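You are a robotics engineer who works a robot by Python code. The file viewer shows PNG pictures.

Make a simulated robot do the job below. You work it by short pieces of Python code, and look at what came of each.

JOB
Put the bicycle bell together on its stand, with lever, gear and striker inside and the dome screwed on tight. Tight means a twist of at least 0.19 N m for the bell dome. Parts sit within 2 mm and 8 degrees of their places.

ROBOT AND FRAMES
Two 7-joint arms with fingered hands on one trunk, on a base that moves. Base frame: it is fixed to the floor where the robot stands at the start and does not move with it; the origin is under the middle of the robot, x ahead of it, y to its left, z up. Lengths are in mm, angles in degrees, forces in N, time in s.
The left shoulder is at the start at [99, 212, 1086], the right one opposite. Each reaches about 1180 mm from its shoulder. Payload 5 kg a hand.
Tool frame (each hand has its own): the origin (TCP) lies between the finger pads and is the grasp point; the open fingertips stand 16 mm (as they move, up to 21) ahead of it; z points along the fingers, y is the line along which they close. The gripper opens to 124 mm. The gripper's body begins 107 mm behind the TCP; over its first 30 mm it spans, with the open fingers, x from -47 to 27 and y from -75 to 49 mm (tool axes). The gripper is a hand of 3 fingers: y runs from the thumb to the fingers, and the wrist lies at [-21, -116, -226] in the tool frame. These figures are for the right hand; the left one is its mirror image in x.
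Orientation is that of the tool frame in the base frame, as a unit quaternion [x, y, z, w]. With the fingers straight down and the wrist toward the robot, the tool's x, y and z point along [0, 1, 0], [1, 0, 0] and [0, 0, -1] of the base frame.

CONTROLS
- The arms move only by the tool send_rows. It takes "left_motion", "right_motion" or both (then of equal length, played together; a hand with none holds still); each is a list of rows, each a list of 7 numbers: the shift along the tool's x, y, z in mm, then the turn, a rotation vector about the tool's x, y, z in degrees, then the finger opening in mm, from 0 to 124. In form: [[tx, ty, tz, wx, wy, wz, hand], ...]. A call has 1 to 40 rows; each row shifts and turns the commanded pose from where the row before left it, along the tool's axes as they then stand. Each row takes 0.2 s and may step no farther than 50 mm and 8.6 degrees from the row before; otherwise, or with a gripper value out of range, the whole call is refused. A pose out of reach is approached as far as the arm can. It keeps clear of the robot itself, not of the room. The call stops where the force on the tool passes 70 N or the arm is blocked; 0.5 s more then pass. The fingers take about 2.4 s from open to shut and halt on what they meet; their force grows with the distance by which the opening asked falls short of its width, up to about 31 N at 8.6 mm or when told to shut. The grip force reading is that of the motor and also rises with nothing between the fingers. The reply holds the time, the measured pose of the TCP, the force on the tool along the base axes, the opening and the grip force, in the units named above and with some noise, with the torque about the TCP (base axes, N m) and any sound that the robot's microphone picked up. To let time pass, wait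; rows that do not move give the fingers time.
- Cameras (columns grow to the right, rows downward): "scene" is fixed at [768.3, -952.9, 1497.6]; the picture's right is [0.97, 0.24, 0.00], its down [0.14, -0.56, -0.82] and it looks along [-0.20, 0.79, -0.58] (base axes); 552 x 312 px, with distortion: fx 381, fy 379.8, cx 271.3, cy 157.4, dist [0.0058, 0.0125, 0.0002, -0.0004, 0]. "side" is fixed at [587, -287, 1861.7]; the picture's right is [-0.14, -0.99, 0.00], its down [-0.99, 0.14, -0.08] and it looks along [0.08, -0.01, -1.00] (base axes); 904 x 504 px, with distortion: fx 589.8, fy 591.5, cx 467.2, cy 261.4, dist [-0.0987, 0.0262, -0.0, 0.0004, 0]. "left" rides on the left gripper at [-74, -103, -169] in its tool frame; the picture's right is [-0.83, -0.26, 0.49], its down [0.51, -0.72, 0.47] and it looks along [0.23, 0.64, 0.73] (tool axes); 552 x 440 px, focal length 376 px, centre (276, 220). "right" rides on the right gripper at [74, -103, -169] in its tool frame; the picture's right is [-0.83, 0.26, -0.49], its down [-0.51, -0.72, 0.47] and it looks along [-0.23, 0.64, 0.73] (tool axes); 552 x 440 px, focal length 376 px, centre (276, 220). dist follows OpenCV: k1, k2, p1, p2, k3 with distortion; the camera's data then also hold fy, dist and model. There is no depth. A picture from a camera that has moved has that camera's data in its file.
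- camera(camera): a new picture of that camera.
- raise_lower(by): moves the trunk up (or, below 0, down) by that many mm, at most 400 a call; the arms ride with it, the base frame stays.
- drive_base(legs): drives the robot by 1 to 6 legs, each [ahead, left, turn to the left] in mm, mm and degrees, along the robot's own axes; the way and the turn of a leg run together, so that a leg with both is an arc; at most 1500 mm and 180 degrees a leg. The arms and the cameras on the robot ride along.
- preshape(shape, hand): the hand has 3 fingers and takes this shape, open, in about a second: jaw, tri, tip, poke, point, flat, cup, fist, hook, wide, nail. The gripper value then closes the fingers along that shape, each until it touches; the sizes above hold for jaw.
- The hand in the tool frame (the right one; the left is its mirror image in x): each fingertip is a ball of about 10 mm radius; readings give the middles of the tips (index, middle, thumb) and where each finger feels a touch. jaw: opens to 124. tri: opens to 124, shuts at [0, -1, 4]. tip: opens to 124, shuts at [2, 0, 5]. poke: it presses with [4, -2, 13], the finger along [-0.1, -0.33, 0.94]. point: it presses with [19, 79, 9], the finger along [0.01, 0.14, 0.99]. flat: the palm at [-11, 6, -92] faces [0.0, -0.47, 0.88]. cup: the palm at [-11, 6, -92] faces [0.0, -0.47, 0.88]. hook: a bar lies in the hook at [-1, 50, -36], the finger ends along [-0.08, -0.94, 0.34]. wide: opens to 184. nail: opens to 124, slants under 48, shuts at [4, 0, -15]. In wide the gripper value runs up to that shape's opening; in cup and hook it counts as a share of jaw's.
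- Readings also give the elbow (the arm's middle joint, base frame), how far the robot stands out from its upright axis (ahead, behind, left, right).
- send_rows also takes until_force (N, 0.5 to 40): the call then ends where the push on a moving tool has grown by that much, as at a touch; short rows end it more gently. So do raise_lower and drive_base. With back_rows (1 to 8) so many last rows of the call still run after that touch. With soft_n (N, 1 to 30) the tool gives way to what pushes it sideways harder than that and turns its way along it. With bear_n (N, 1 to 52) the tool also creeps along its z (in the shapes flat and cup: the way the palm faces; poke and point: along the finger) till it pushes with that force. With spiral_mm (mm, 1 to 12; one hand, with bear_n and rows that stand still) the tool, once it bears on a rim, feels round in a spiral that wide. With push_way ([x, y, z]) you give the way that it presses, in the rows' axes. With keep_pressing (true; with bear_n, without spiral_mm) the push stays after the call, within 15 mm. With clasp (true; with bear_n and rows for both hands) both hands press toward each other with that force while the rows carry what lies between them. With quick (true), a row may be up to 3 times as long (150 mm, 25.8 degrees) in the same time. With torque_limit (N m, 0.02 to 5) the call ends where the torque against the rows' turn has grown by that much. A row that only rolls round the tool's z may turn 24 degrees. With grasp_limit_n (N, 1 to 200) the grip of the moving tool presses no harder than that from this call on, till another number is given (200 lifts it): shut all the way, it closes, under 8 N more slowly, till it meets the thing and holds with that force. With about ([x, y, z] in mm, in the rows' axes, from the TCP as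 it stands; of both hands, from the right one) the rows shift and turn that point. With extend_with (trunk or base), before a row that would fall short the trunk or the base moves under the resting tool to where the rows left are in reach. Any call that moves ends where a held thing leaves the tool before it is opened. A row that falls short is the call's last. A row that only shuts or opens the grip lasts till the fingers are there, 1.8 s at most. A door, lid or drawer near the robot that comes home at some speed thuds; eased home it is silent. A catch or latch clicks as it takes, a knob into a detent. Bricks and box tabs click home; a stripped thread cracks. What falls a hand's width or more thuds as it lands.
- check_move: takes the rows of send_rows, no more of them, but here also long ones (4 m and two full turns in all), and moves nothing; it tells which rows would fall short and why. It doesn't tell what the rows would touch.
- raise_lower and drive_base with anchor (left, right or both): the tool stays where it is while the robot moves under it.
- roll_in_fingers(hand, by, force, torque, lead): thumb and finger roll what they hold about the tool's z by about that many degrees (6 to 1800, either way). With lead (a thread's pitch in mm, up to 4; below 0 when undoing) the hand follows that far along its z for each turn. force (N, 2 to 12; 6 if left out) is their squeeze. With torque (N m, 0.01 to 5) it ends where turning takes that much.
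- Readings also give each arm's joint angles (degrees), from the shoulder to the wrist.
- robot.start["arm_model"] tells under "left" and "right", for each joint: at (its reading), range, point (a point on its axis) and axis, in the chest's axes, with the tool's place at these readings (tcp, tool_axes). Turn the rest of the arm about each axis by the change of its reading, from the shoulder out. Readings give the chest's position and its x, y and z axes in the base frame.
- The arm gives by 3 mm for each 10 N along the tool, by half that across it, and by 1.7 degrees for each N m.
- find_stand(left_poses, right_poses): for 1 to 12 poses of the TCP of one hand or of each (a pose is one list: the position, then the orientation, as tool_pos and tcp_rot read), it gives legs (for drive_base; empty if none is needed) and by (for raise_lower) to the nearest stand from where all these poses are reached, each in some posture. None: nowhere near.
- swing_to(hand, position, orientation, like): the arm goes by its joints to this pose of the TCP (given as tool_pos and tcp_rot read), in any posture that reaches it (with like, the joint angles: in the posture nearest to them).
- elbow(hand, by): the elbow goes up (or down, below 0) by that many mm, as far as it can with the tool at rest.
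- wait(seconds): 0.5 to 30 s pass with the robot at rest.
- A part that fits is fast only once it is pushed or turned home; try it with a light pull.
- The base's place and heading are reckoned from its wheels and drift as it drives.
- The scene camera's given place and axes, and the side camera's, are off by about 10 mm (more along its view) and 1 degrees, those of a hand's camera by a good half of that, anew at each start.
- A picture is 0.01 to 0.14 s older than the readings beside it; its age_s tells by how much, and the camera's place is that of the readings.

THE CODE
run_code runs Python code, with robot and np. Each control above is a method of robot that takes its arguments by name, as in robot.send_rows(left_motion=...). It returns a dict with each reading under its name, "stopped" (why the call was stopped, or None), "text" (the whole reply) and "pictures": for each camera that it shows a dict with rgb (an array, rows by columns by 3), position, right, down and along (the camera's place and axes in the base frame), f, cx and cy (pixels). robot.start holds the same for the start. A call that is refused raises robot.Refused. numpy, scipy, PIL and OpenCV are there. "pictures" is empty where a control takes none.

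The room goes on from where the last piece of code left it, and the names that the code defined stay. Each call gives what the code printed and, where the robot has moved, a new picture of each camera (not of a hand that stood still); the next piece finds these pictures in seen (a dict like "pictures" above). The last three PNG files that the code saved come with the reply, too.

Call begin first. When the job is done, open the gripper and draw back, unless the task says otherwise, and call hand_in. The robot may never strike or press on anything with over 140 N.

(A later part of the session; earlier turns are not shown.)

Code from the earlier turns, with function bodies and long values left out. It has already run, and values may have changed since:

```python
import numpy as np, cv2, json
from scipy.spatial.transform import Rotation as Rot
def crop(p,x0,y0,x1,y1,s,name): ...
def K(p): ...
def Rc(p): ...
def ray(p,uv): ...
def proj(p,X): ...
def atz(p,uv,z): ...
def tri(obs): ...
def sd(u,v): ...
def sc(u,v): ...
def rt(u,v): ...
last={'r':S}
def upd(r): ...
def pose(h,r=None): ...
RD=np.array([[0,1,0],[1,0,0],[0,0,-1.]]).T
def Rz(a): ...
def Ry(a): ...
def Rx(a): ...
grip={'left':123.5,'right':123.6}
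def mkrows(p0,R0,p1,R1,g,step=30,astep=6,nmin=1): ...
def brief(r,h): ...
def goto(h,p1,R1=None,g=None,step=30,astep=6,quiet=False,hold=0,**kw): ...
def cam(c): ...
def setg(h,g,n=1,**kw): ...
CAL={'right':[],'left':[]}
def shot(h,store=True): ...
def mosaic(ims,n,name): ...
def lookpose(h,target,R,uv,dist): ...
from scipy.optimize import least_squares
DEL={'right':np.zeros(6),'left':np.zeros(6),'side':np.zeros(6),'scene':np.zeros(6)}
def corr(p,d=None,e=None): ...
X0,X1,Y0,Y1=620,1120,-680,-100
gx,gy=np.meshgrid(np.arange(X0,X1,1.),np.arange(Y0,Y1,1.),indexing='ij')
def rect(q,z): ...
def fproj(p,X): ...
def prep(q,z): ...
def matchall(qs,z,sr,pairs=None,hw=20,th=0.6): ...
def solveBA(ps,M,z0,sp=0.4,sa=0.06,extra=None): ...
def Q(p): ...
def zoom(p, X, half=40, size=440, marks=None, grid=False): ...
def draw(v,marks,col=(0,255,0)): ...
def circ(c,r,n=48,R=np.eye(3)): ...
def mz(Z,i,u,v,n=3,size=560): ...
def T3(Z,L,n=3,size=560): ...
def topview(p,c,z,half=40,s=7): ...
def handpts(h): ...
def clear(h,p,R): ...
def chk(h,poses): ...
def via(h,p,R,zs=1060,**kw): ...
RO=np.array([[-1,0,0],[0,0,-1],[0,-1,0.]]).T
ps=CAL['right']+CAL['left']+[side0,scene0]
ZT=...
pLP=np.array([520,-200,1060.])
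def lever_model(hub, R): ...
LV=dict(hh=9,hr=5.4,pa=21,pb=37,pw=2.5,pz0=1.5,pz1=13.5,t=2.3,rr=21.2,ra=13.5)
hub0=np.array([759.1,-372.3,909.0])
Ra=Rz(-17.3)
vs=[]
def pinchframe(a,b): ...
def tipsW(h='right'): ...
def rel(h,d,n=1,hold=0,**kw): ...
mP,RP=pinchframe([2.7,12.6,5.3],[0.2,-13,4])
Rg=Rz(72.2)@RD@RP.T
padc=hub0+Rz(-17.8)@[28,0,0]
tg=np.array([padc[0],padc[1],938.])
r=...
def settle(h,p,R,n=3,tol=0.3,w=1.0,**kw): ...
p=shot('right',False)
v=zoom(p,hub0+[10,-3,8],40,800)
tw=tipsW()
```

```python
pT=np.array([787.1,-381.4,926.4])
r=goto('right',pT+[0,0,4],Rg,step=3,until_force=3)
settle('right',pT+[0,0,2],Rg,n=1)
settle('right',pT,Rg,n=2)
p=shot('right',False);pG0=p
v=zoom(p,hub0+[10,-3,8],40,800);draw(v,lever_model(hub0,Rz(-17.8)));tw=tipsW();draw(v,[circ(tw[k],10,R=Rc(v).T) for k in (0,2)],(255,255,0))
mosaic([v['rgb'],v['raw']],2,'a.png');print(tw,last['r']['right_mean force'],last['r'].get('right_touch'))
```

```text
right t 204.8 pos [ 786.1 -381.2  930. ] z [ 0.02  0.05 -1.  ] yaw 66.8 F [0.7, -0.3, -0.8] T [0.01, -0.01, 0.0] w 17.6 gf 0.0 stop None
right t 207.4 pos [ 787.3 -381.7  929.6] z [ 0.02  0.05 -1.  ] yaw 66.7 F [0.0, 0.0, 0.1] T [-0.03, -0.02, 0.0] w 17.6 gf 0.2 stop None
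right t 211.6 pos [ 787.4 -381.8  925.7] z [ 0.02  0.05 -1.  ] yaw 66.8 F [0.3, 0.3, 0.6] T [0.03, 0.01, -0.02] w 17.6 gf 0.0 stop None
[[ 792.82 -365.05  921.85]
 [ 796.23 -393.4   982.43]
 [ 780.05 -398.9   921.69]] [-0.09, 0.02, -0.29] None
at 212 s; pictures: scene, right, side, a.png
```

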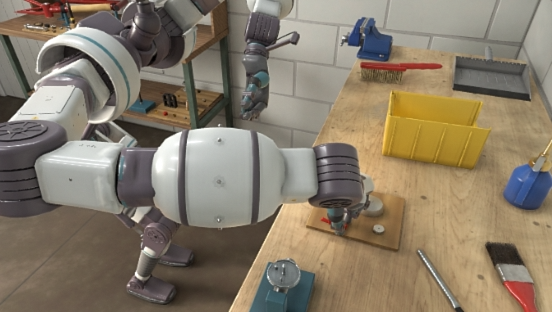

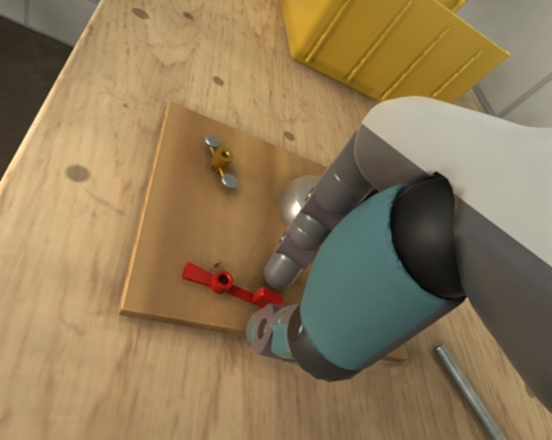

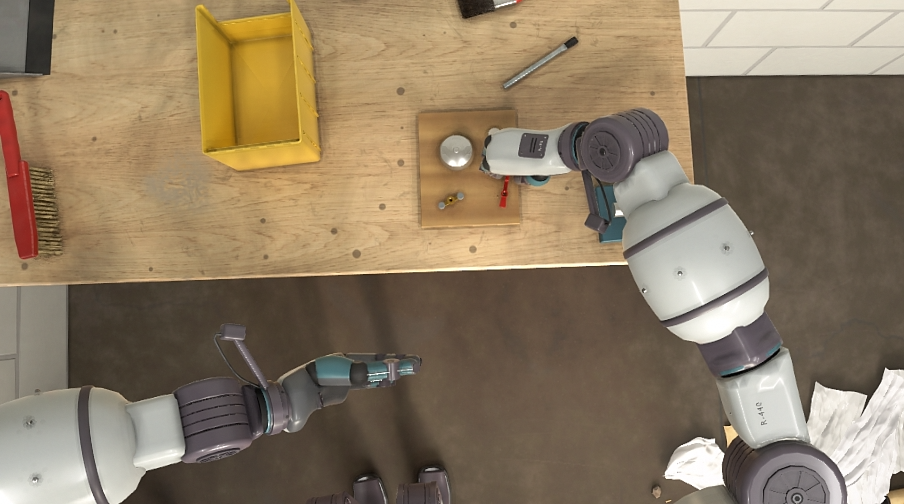

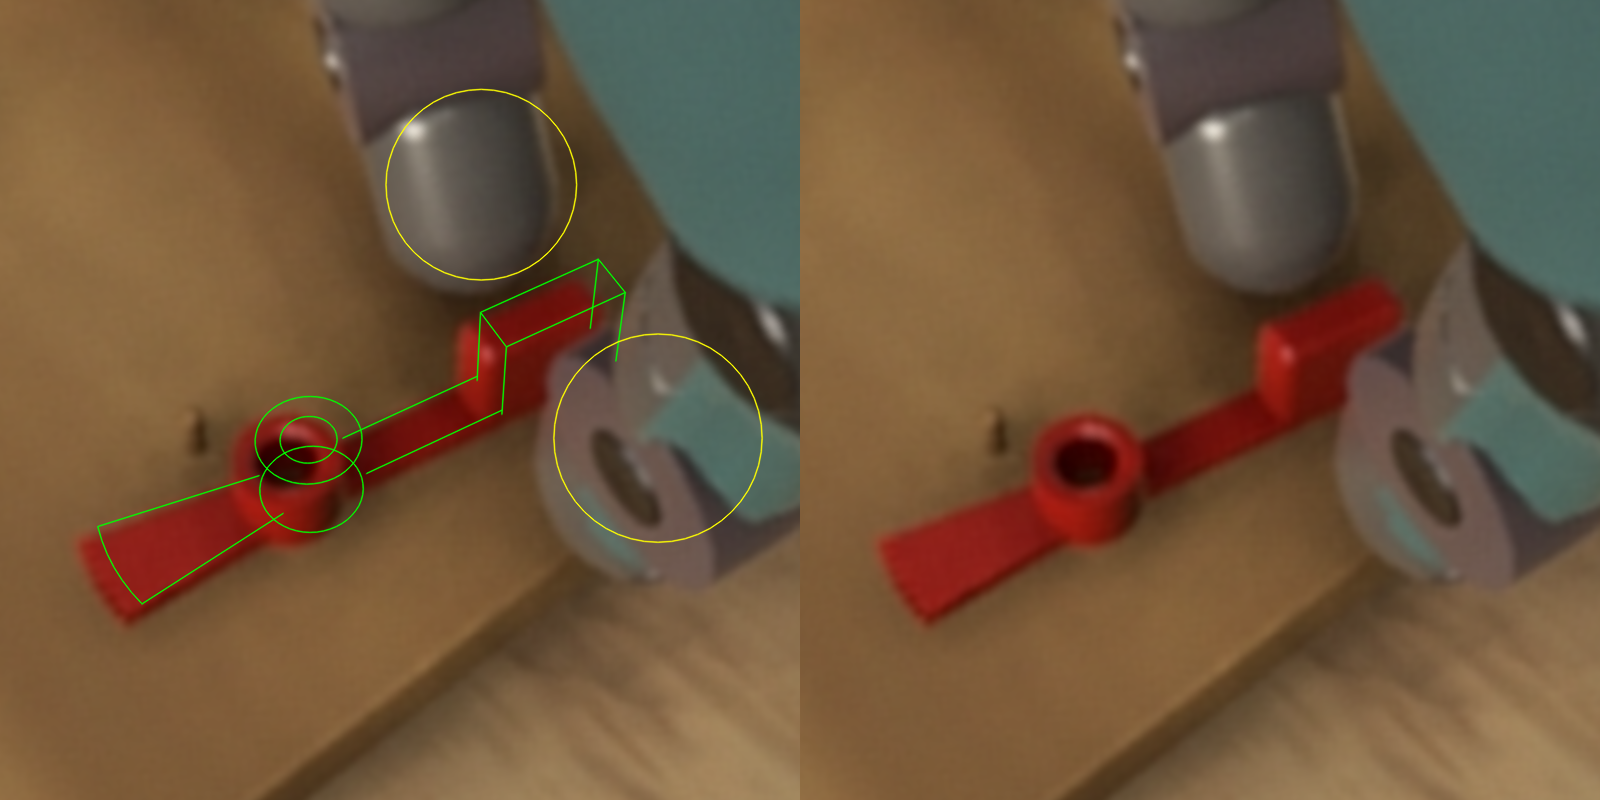

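```python
acc=np.zeros(gx.shape);wt=np.zeros(gx.shape)
for p in ps[:-1]:
    q=Q(p);hp,m=prep(q,ZT)
    m=cv2.erode(m,np.ones((7,7),np.uint8))
    d=np.stack([gx-q['position'][0],gy-q['position'][1],np.full(gx.shape,ZT-q['position'][2])],-1)
    dist=np.linalg.norm(d,axis=-1);res=dist/q['f']/(abs(d[...,2])/dist)
    w=m/res**3;acc+=hp*w;wt+=w
MAP=(acc/(wt+1e-9)).astype(np.float32);MAPM=(wt>0.05).astype(np.uint8)
def register(p,verbose=True,sp=2.0,sa=0.25):
    e=np.zeros(6)
    for sr in (7,3):
        q=corr(p,e=e);A,ma=prep(q,ZT);L=[];hw=16
        for i in range(hw+sr,gx.shape[0]-hw-sr,14):
            for j in range(hw+sr,gx.shape[1]-hw-sr,14):
                if ma[i-hw:i+hw,j-hw:j+hw].mean()<.97 or MAPM[i-hw:i+hw,j-hw:j+hw].mean()<.99: continue
                c=cv2.matchTemplate(MAP[i-hw-sr:i+hw+sr,j-hw-sr:j+hw+sr],A[i-hw:i+hw,j-hw:j+hw],cv2.TM_CCOEFF_NORMED)
                u,v=np.unravel_index(c.argmax(),c.shape)
                if c[u,v]<0.65 or min(u,v)==0 or max(u,v)==2*sr: continue
                w=c[u-1:u+2,v-1:v+2];g_=np.array([w[2,1]-w[0,1],w[1,2]-w[1,0]])/2
                H=np.array([[w[2,1]+w[0,1]-2*w[1,1],(w[2,2]+w[0,0]-w[0,2]-w[2,0])/4],[0,w[1,2]+w[1,0]-2*w[1,1]]]);H[1,0]=H[0,1]
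                if np.linalg.eigvalsh(-H).min()<0.01: continue
                dd=-np.linalg.solve(H,g_)
                if abs(dd).max()>1: continue
                Xa=np.array([X0+i-.5,Y0+j-.5,ZT]);L.append([*fproj(q,Xa)[0],*(Xa+[u-sr+dd[0],v-sr+dd[1],0])])
        L=np.array(L)
        if len(L)<6:
            print('register: too few',len(L));p['E']=e;return e
        f=lambda e:np.concatenate([((fproj(corr(p,e=e),L[:,2:])-L[:,:2])/0.4).ravel(),e/[sp,sp,sp,sa,sa,sa]])
        s=least_squares(f,e,loss='soft_l1');e=s.x
    p['E']=e
    if 'tp' in p:
        q0=corr(p);dR=Rot.from_rotvec(e[3:],degrees=True).as_matrix()
        p['ttp']=q0['position']+e[:3]+dR@(p['tp']-q0['position']);p['ttR']=dR@p['tR']
    if verbose: print('reg n',len(L),'e',e,'res %.2f'%(np.median(abs(s.fun[:-6]))*.4),'TCP true-read',p['ttp']-p['tp'] if 'tp' in p else '')
    return e
register(pG0)
p=pG0
v=zoom(p,hub0+[10,-3,8],40,560);draw(v,lever_model(hub0,Rz(-17.8)))
vs=[v]
for p in [pG0,CAL['right'][1],CAL['right'][3],CAL['right'][5],CAL['right'][16]]:
    p2=dict(p);p2['E']=None
    tw=p['tp']+np.array(p['tips'])@p['tR'].T
    v=zoom(p2,p['tp'],40,560);draw(v,[circ(tw[k],10,R=Rc(v).T) for k in (0,2)],(255,255,0));vs.append(v)
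mosaic([v['rgb'] for v in vs],3,'a.png')
print(pG0['tR'].T@(pG0['position']-pG0['tp']),CAL['right'][1]['tR'].T@(CAL['right'][1]['position']-CAL['right'][1]['tp']))
```

```text
reg n 77 e [ 1.14 -0.46  1.42 -0.02 -0.12 -0.08] res 0.04 TCP true-read [ 1.58 -0.69  1.61]
[  74.43 -103.84 -168.8 ] [  74.1 -101.7 -169.6]
at 212 s; pictures: a.png
```

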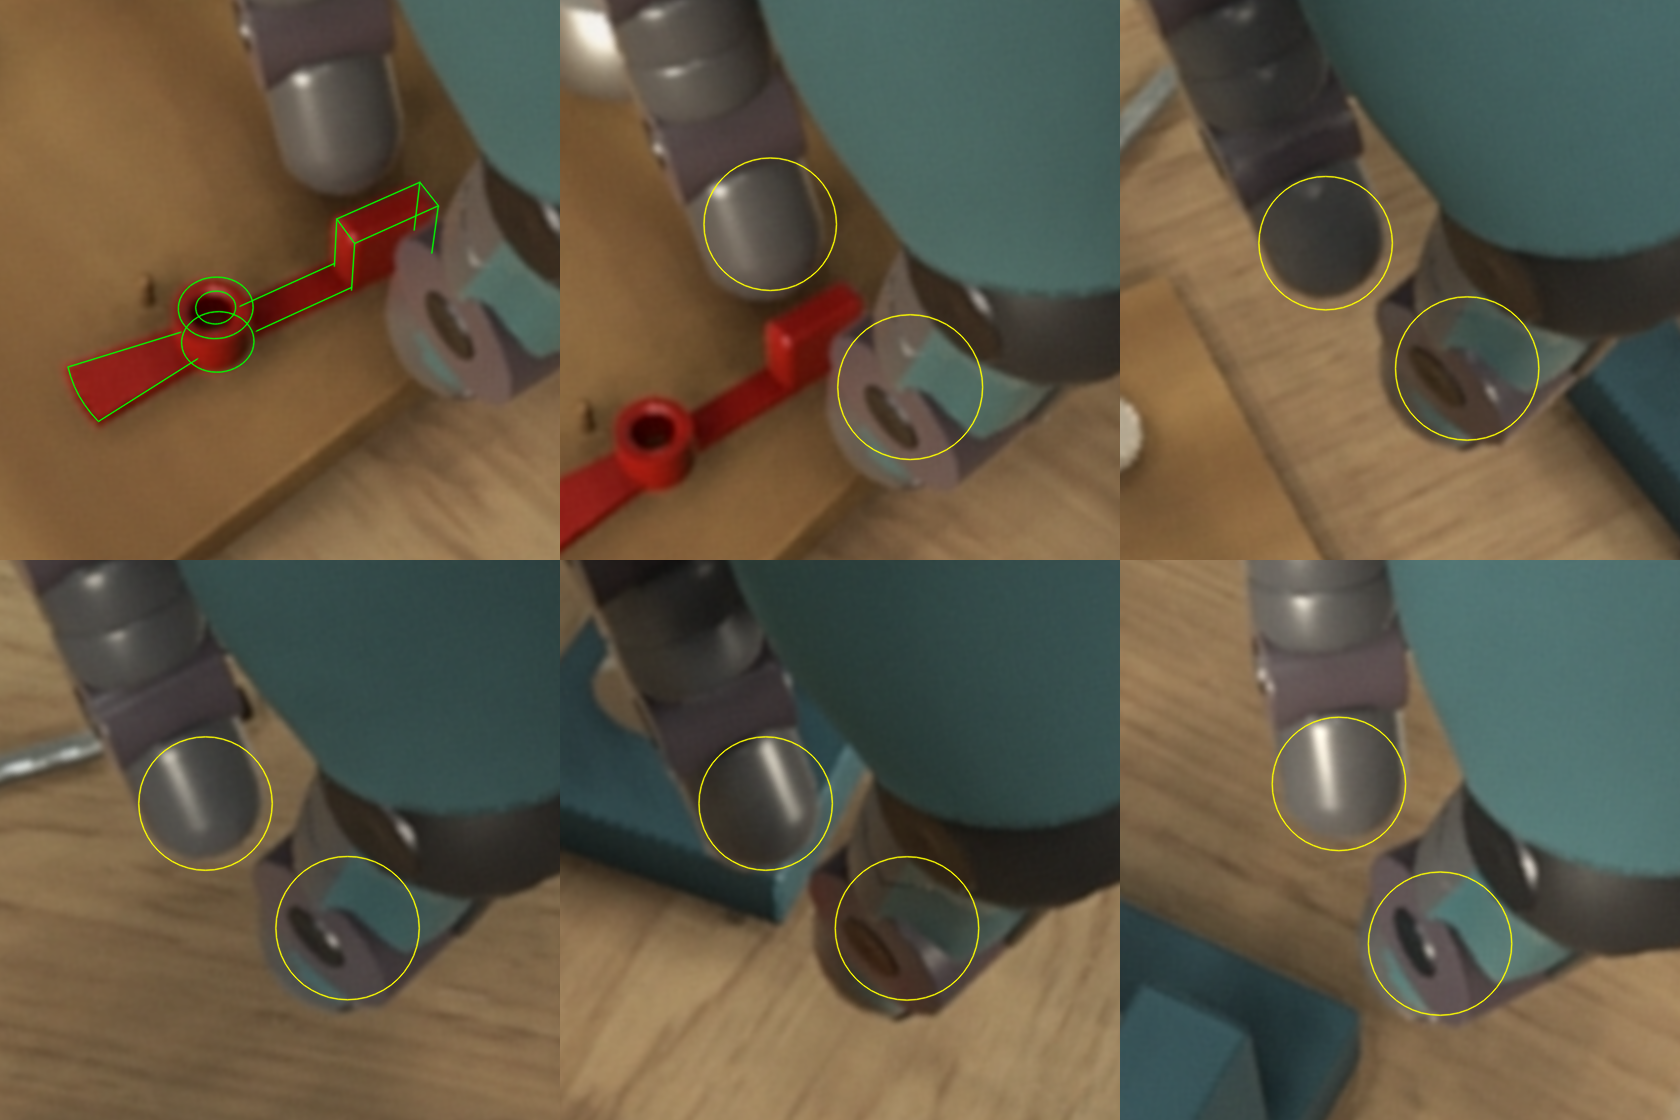

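```python
TM={}
for h in('right','left'):
    A=np.array([p['tR'].T@(p['position']-p['tp']) for p in CAL[h]])
    Bm=np.array([p['tR'].T@(Q(p)['position']-p['tp']) for p in CAL[h]])
    rr=Rot.from_matrix([p['tR'].T@Rc(p).T for p in CAL[h]]);rq=Rot.from_matrix([p['tR'].T@Rc(Q(p)).T for p in CAL[h]])
    print(h,'given',A.mean(0),A.std(0),'true',Bm.mean(0),Bm.std(0),'rot sd',(rr*rr.mean().inv()).as_rotvec(degrees=True).std(0),(rq*rq.mean().inv()).as_rotvec(degrees=True).std(0))
    Rn=rr.mean().as_matrix()
    m=np.array([74,-103,-169.])*([1,1,1] if h=='right' else [-1,1,1])
    TM[h]=(m+Rn@DEL[h][:3],Rn@Rot.from_rotvec(DEL[h][3:],degrees=True).as_matrix());print(TM[h][0])
def truepose(p):
    q=Q(p);R=Rc(q).T@TM[p['h']][1].T
    return q['position']-R@TM[p['h']][0],R
print(np.array([truepose(p)[0]-p['tp'] for p in CAL['right']]).T)
tp,tR=truepose(pG0);print(tp,pG0['tp'],Rot.from_matrix(tR@Rg.T).as_rotvec(degrees=True))
print(tp+np.array(pG0['tips'])@tR.T,padc)
for i in range(4):
    p=shot('right',False);register(p,False);print(p['tp'],p['position'],truepose(p)[0])
```

```text
right given [  73.75 -102.88 -169.53] [0.74 0.75 0.75] true [  70.65 -105.33 -169.59] [0.51 0.4  0.46] rot sd [0.07 0.08 0.09] [0.05 0.06 0.06]
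[  70.9  -105.45 -169.06]
left given [ -74.06 -102.96 -168.91] [0.49 1.4  1.09] true [ -72.97 -102.9  -159.59] [0.43 0.84 0.8 ] rot sd [0.08 0.07 0.11] [0.09 0.06 0.1 ]
[ -72.9  -102.94 -159.69]
[[ 0.41  0.44 -0.44 -0.06  0.29  0.08 -0.48  0.33  0.58 -0.24 -0.07  0.45  0.62  0.27  0.    0.01  0.57  0.24 -0.34  0.01  0.33]
 [-0.32 -0.37 -0.41  0.74 -1.03 -0.04 -0.44  0.4  -0.02  0.22  0.05  0.51 -0.56 -0.56 -0.15  0.18 -0.4   0.23  0.34 -0.07  0.39]
 [ 0.63  0.01  0.48  1.57  0.55  0.04  0.32  0.6   0.35  0.94  0.26  0.15  1.85  1.3   0.72  0.09  1.42  0.74  1.11 -0.02  0.33]]
[ 787.72 -383.12  926.67] [ 787.4 -381.8  925.7] [0.18 0.   0.07]
[[ 793.16 -366.37  922.81]
 [ 796.61 -394.71  983.4 ]
 [ 780.33 -400.2   922.68]] [ 785.76 -380.86  909.  ]
[ 787.4 -381.8  925.7] [ 675.4 -456.5 1089. ] [ 787.7  -383.1   926.65]
[ 787.4 -381.8  925.7] [ 675.4 -456.5 1089. ] [ 787.9  -383.12  926.62]
[ 787.4 -381.8  925.7] [ 675.4 -456.5 1089. ] [ 787.78 -383.17  926.63]
[ 787.4 -381.8  925.7] [ 675.3 -456.5 1089. ] [ 787.7  -383.1   926.64]
at 214 s; pictures: scene, side
```

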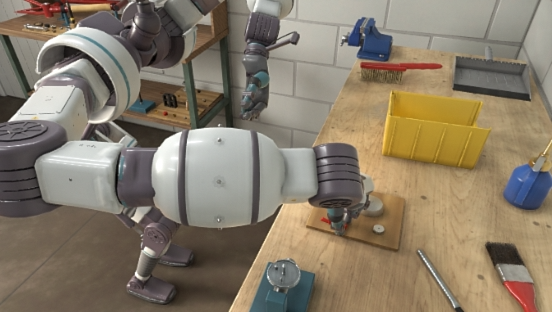

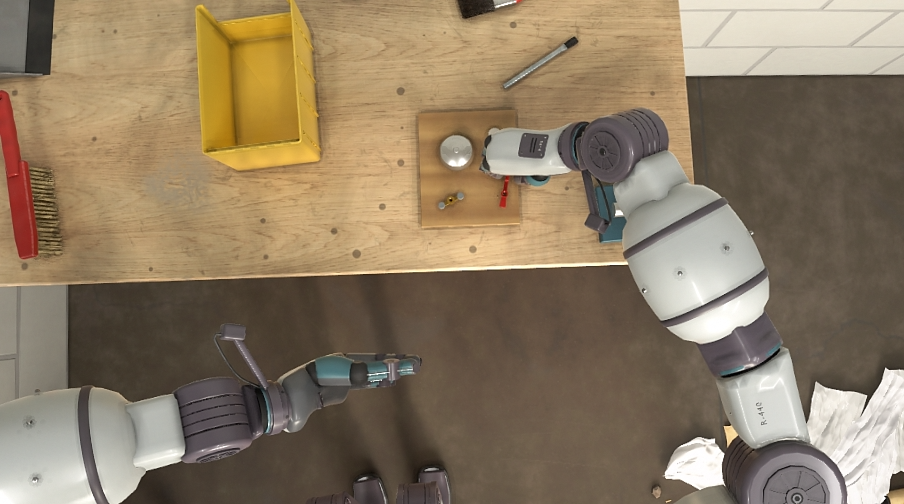

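```python
for h in('right','left'):
    TM[h]=(np.array([p['tR'].T@(Q(p)['position']-p['tp']) for p in CAL[h]]).mean(0),TM[h][1])
def look(h='right',w=0.5):
    if w>0.5: upd(robot.wait(seconds=w-0.5 if w>=1 else 0.5))
    p=shot(h,False);register(p,False);p['T']=truepose(p);return p
def relmove(h,dp,dR=np.eye(3),Rnow=None,step=10,astep=4,hold=0,**kw):
    R0=pose(h)[1] if Rnow is None else Rnow
    rows=mkrows(np.zeros(3),R0,np.array(dp,float),dR@R0,grip[h],step,astep)+[[0,0,0,0,0,0,float(grip[h])]]*hold
    return upd(robot.send_rows(**{h+'_motion':rows},**kw))
def vservo(pt,Rt,n=3,tol=0.25,h='right',**kw):
    for i in range(n+1):
        p=look(h,1.0);tp,tR=p['T'];d=np.array(pt)-tp;dR=Rt@tR.T;a=np.degrees(Rot.from_matrix(dR).magnitude())
        print('  true',tp,'err',d,'ang %.2f'%a)
        if i==n or (np.linalg.norm(d)<tol and a<0.35):break
        r=relmove(h,d,dR if a>0.2 else np.eye(3),tR,**kw)
        if r['stopped']:print(r['stopped']);break
    return p
pT=np.array([*(padc[:2]+[-0.3,0.1]),0])-Rg@mP;pT[2]=926.3
p=vservo(pT,Rg)
r=setg('right',10,2);print(r['right_fingertips'],r.get('right_touch'),r['right_grip_width'])
p=look();tp,tR=p['T'];tw=tp+np.array(p['tips'])@tR.T;print(tp,(tw-hub0)@Rz(-17.8))
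v=zoom(p,hub0+[10,-3,8],40,800);draw(v,lever_model(hub0,Rz(-17.8)));draw(v,[circ(tw[k],10,R=Rc(v).T) for k in (0,2)],(255,255,0))
mosaic([v['rgb']],1,'a.png')
```

```text
true [ 787.45 -383.13  926.1 ] err [-0.65  1.76  0.2 ] ang 0.20
  true [ 787.3  -381.69  925.02] err [-0.5   0.32  1.28] ang 0.22
  true [ 787.3  -381.7   927.02] err [-0.51  0.33 -0.72] ang 0.20
  true [ 786.02 -381.    926.7 ] err [ 0.78 -0.38 -0.4 ] ang 0.51
[[3.6, 9.4, 3.7], [-13.3, -3.8, -68.3], [0.2, -11.1, 2.2]] [[1.7, 3.1, 4.4], None, [2.5, -3.6, 4.7]] 10.1
[ 785.99 -380.99  927.07] [[ 27.35  12.38  14.64]
 [ 40.85  -8.37  86.1 ]
 [ 26.34 -12.63  15.68]]
at 222 s; pictures: scene, right, side, a.png
```

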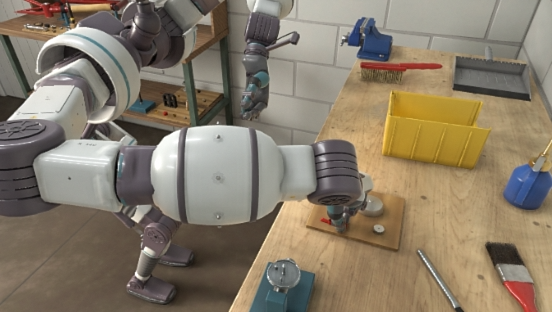

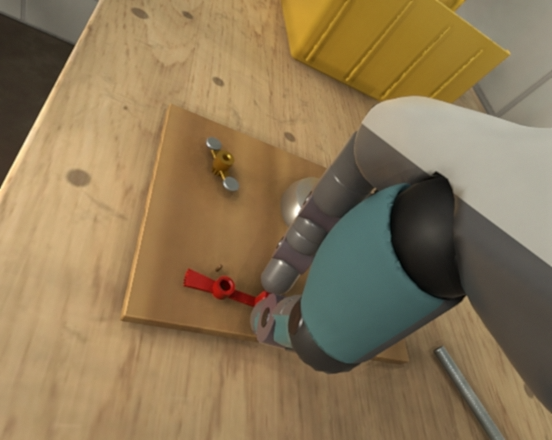

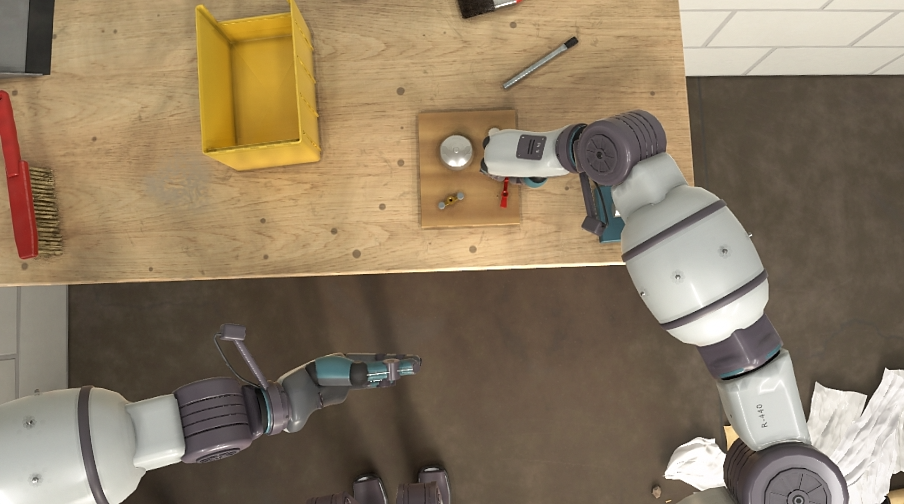

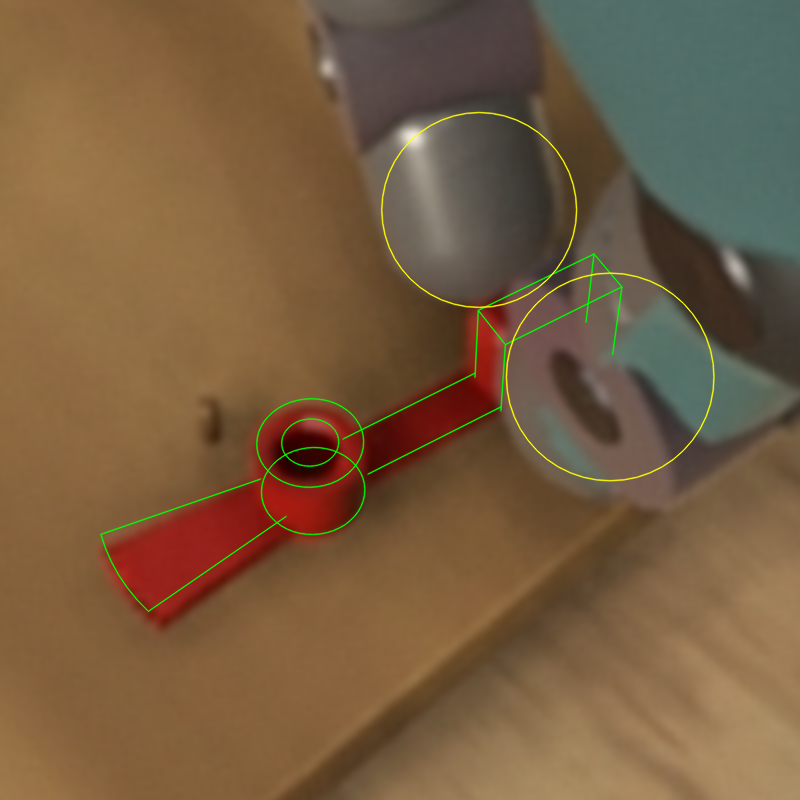

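```python
def rtext(r,h='right'):
    for l in r['text'].split('\n'):
        if not l.startswith(('left' if h=='right' else 'right','trunk','robot x','stands','chest')): print(l)
rtext(r);print();r=upd(robot.wait(seconds=0.5));rtext(r)
```

```text
t: 221.5
right_tool_pos: [785.8, -380.6, 926.0]
right_tcp_rot: [0.205, 0.978, 0.024, 0.004]
right_wrist_force: [-0.1, -0.5, 1.2]
right_mean force: [-0.14, -0.05, 0.29]
right_wrist_torque: [0.01, 0.0, -0.02]
right_grip_width: 10.1
right_grip_force: 5.5
right_shape: tip
right_fingertips: [[3.6, 9.4, 3.7], [-13.3, -3.8, -68.3], [0.2, -11.1, 2.2]]
right_touch: [[1.7, 3.1, 4.4], -, [2.5, -3.6, 4.7]]
right_joint angles: [-30.7, 116.7, 64.5, 86.2, 132.4, -60.5, -55.6]
right_elbow: [328.8, -623.0, 1170.5]
right joints allow a turn about the tool's z of: [210.0, -130.0]

t: 222.5
right_tool_pos: [785.8, -380.5, 926.0]
right_tcp_rot: [0.206, 0.978, 0.023, 0.005]
right_wrist_force: [-0.3, -0.1, 1.4]
right_mean force: [-0.12, 0.27, 1.27]
right_wrist_torque: [-0.03, 0.01, -0.04]
right_grip_width: 8.6
right_grip_force: 2.2
right_shape: tip
right_fingertips: [[2.6, 10.7, 4.4], [-12.2, -3.2, -68.1], [0.0, -11.8, 3.3]]
right_touch: [[1.6, 3.2, 4.8], -, [2.5, -3.5, 5.5]]
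right_joint angles: [-30.7, 116.7, 64.5, 86.2, 132.4, -60.5, -55.6]
right_elbow: [328.8, -623.0, 1170.5]
at 222 s; pictures: scene, right, side
```

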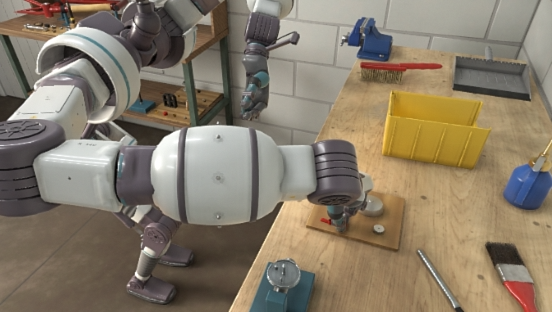

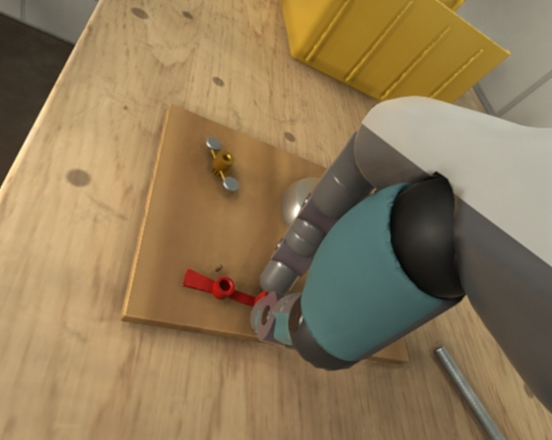

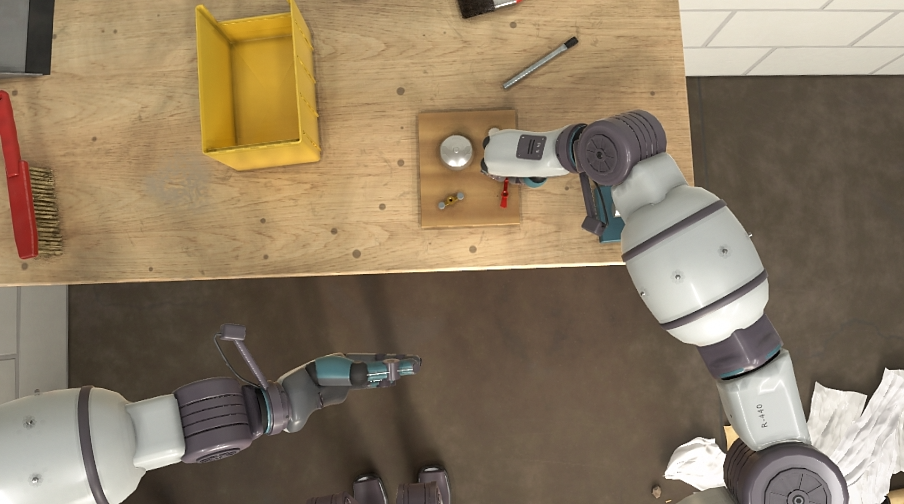

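```python
v=zoom(pG0,hub0+[10,-3,8],40,800)
print('edge',atz(v,(330,760),908.7),atz(v,(600,530),908.7))
u=Rz(-17.8)@[0,-1,0]
r=relmove('right',[0,0,2]);r=relmove('right',u*5.5,step=2);
p=look();print(p['T'][0],last['r'].get('right_touch'),last['r']['right_grip_force'])
v1=zoom(p,hub0+[10,-3,8],40,800);draw(v1,lever_model(hub0,Rz(-17.8)))
r=relmove('right',[0,0,-1.7],step=1,hold=2)
r=setg('right',20,3)
p=look();print(p['T'][0],last['r'].get('right_touch'),last['r']['right_grip_force'],p['tips'])
v=zoom(p,hub0+[10,-3,8],40,800);draw(v,lever_model(hub0+u*5.5,Rz(-17.8)))
mosaic([v1['rgb'],v['rgb']],2,'a.png')
```

```text
edge [ 738.75 -394.86  908.7 ] [ 775.45 -396.94  908.7 ]
[ 786.03 -380.83  928.73] None 0.0
[ 785.97 -380.79  927.76] None 0.0 [[1.7, 20.3, 4.8], [-12.7, -4.1, -57.1], [0.4, -21.9, 3.5]]
at 227 s; pictures: scene, right, side, a.png
```

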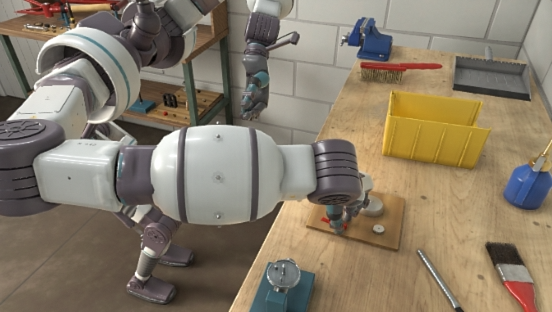

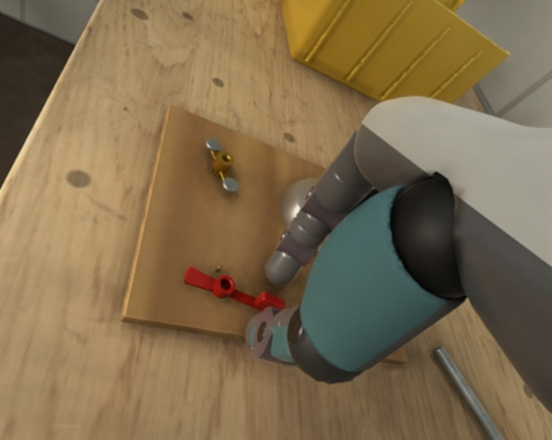

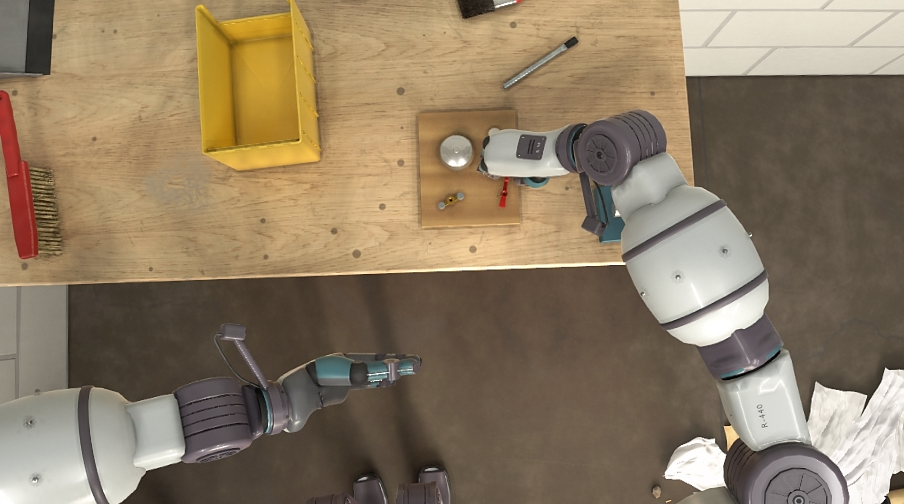

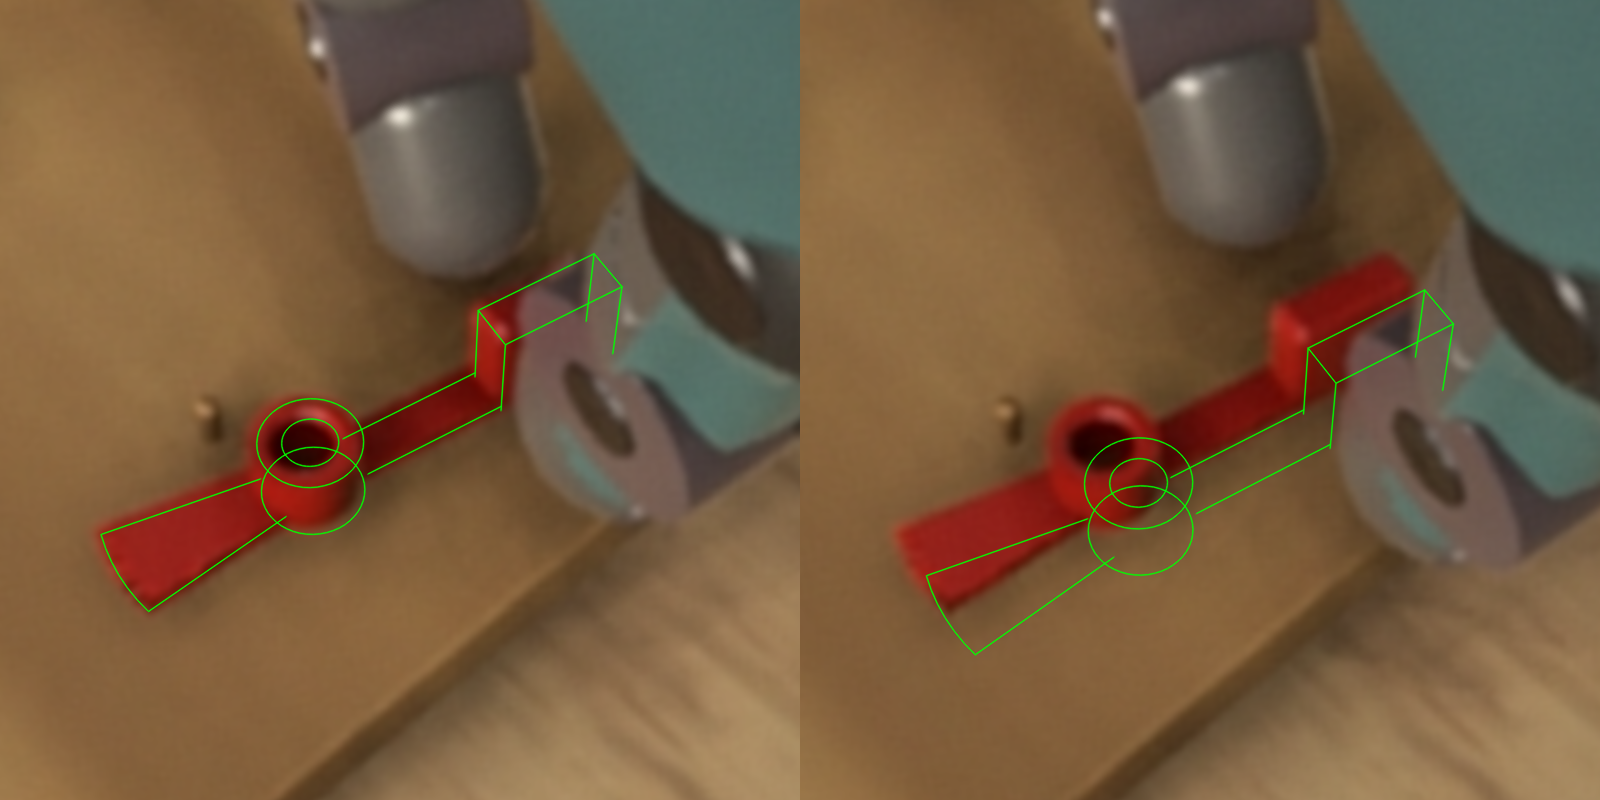

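```python
hub0=hub0+[-0.4,0.4,0];padc=hub0+Rz(-17.8)@[28,0,0]
pT=np.array([*padc[:2],0])-Rg@mP;pT[2]=926.0
p=vservo(pT,Rg,n=2,tol=0.6)
r=setg('right',0,3,grasp_limit_n=6);rtext(r)
p=look(w=1.0);rtext(last['r']);print(p['T'][0])
v=zoom(p,hub0+[10,-3,8],40,800);draw(v,lever_model(hub0,Rz(-17.8)))
mosaic([v['rgb'],v['raw']],2,'a.png')
```

```text
true [ 786.02 -380.82  927.79] err [ 0.68 -0.26 -1.79] ang 0.48
  true [ 786.1  -381.44  925.8 ] err [0.6  0.36 0.2 ] ang 0.21
  true [ 787.18 -381.42  925.81] err [-0.48  0.34  0.19] ang 0.33
t: 232.8
right_tool_pos: [786.9, -381.3, 925.9]
right_tcp_rot: [0.201, 0.979, 0.022, 0.005]
right_wrist_force: [-0.6, -1.5, -0.5]
right_mean force: [-0.15, -0.61, 0.0]
right_wrist_torque: [-0.01, 0.02, -0.01]
right_grip_width: 2.1
right_grip_force: 5.5
right_shape: tip
right_fingertips: [[3.4, 8.2, 5.0], [-13.0, -4.5, -66.6], [0.0, -13.6, 4.0]]
right_touch: [[1.9, 1.3, 4.7], -, [2.2, -7.4, 5.8]]
right_joint angles: [-30.9, 116.9, 64.6, 85.8, 132.7, -60.8, -56.4]
right_elbow: [328.2, -622.8, 1168.2]
right joints allow a turn about the tool's z of: [210.0, -130.0]
t: 233.8
right_tool_pos: [786.9, -381.3, 925.9]
right_tcp_rot: [0.201, 0.979, 0.022, 0.005]
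right_wrist_force: [-0.2, -1.0, 0.1]
right_mean force: [-0.62, -1.14, 0.05]
right_wrist_torque: [-0.02, 0.01, -0.01]
right_grip_width: 1.4
right_grip_force: 6.3
right_shape: tip
right_fingertips: [[3.4, 8.2, 5.0], [-13.0, -3.0, -71.5], [0.0, -13.6, 4.0]]
right_touch: [[2.9, 1.5, 5.9], -, [2.3, -7.4, 6.0]]
right_joint angles: [-30.9, 116.9, 64.6, 85.8, 132.7, -60.8, -56.4]
right_elbow: [331.9, -626.7, 1169.4]
[ 787.05 -381.7   925.8 ]
at 234 s; pictures: scene, right, side, a.png
```

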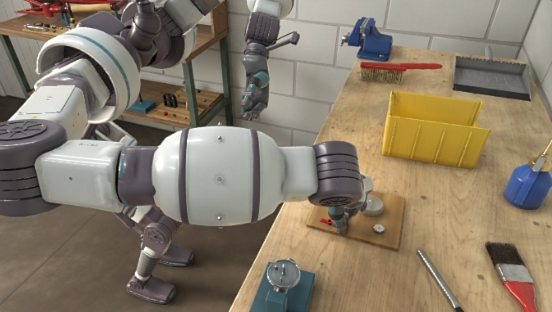

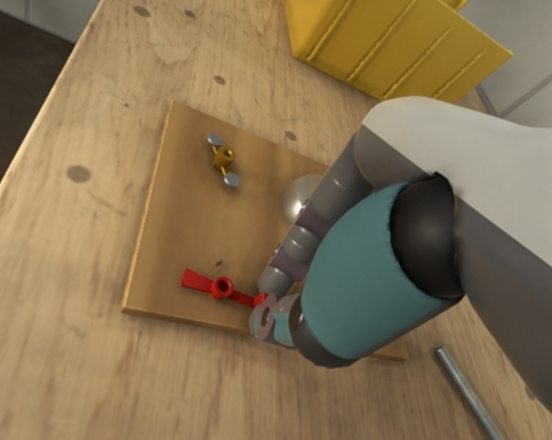

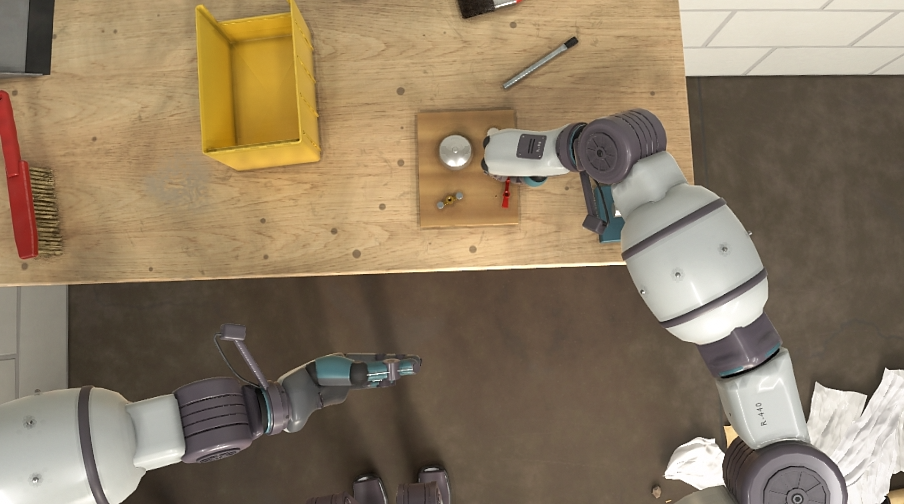

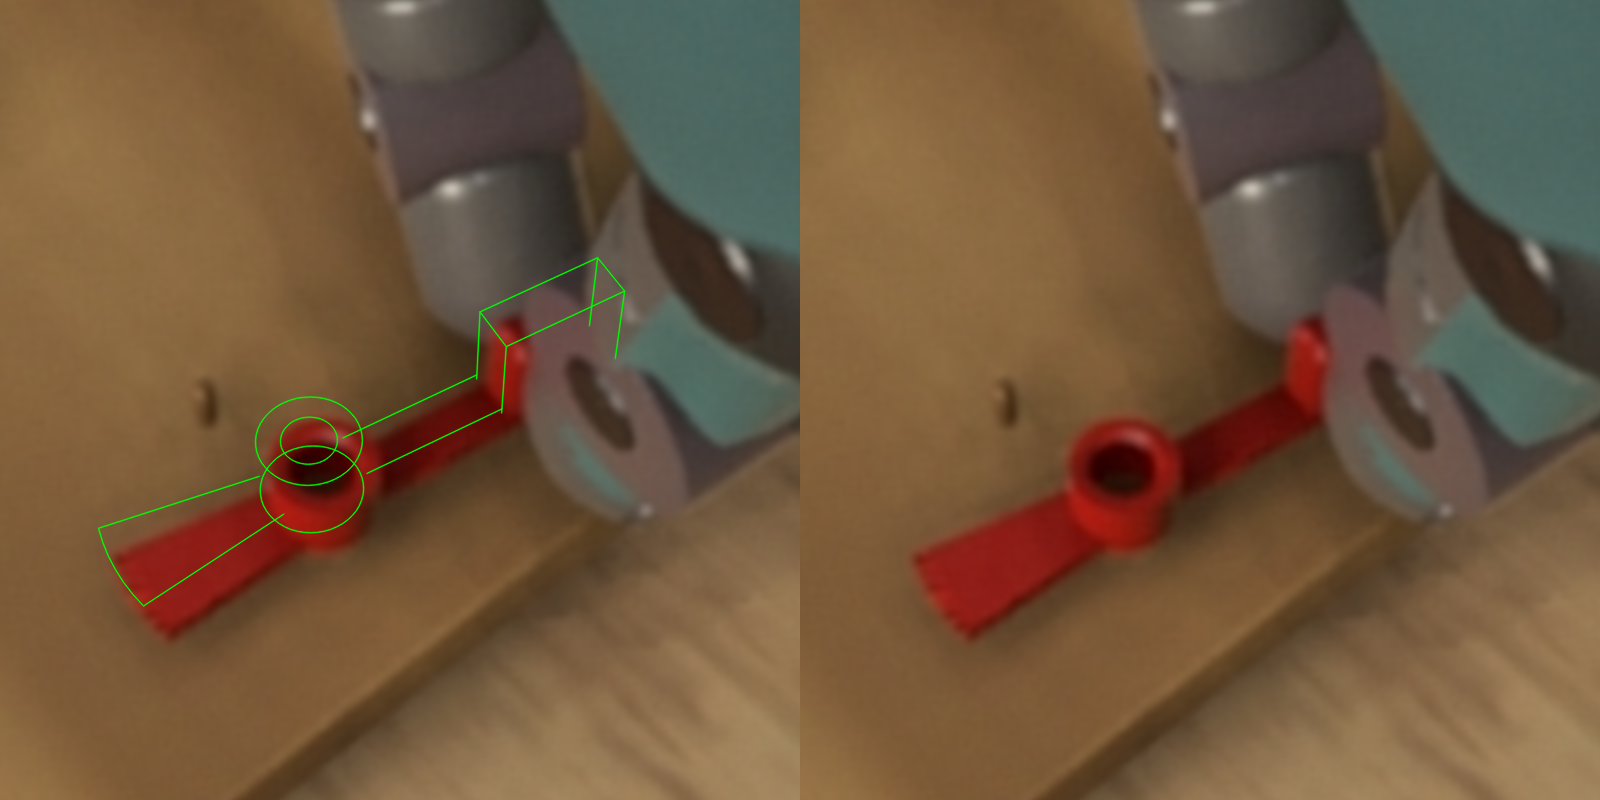

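```python
pGrip=p
r=relmove('right',[0,0,24],step=4,hold=2);rtext(r)
p=look(w=1.0);print(p['T'][0])
pHold=p
v=zoom(p,p['T'][0]+(hub0+[10,-3,8]-pGrip['T'][0]),40,800);v0=zoom(pGrip,hub0+[10,-3,8],40,800)
mosaic([v0['rgb'],v['rgb']],2,'a.png')
```

```text
t: 235.5
right_tool_pos: [786.3, -381.8, 951.1]
right_tcp_rot: [0.202, 0.979, 0.022, 0.004]
right_wrist_force: [-0.3, 0.7, 0.3]
right_mean force: [-0.37, 0.34, 0.02]
right_wrist_torque: [-0.06, 0.01, 0.0]
right_grip_width: 2.5
right_grip_force: 3.2
right_shape: tip
right_fingertips: [[4.9, 9.3, 4.4], [-12.3, -3.3, -65.8], [0.0, -13.6, 4.0]]
right_touch: [[2.7, 1.5, 5.2], -, [0.4, -5.4, 4.3]]
right_joint angles: [-29.1, 117.1, 64.9, 85.4, 132.9, -62.6, -55.3]
right_elbow: [332.7, -623.9, 1178.9]
right joints allow a turn about the tool's z of: [210.0, -120.0]
[ 787.15 -381.15  949.75]
at 237 s; pictures: scene, right, side, a.png
```

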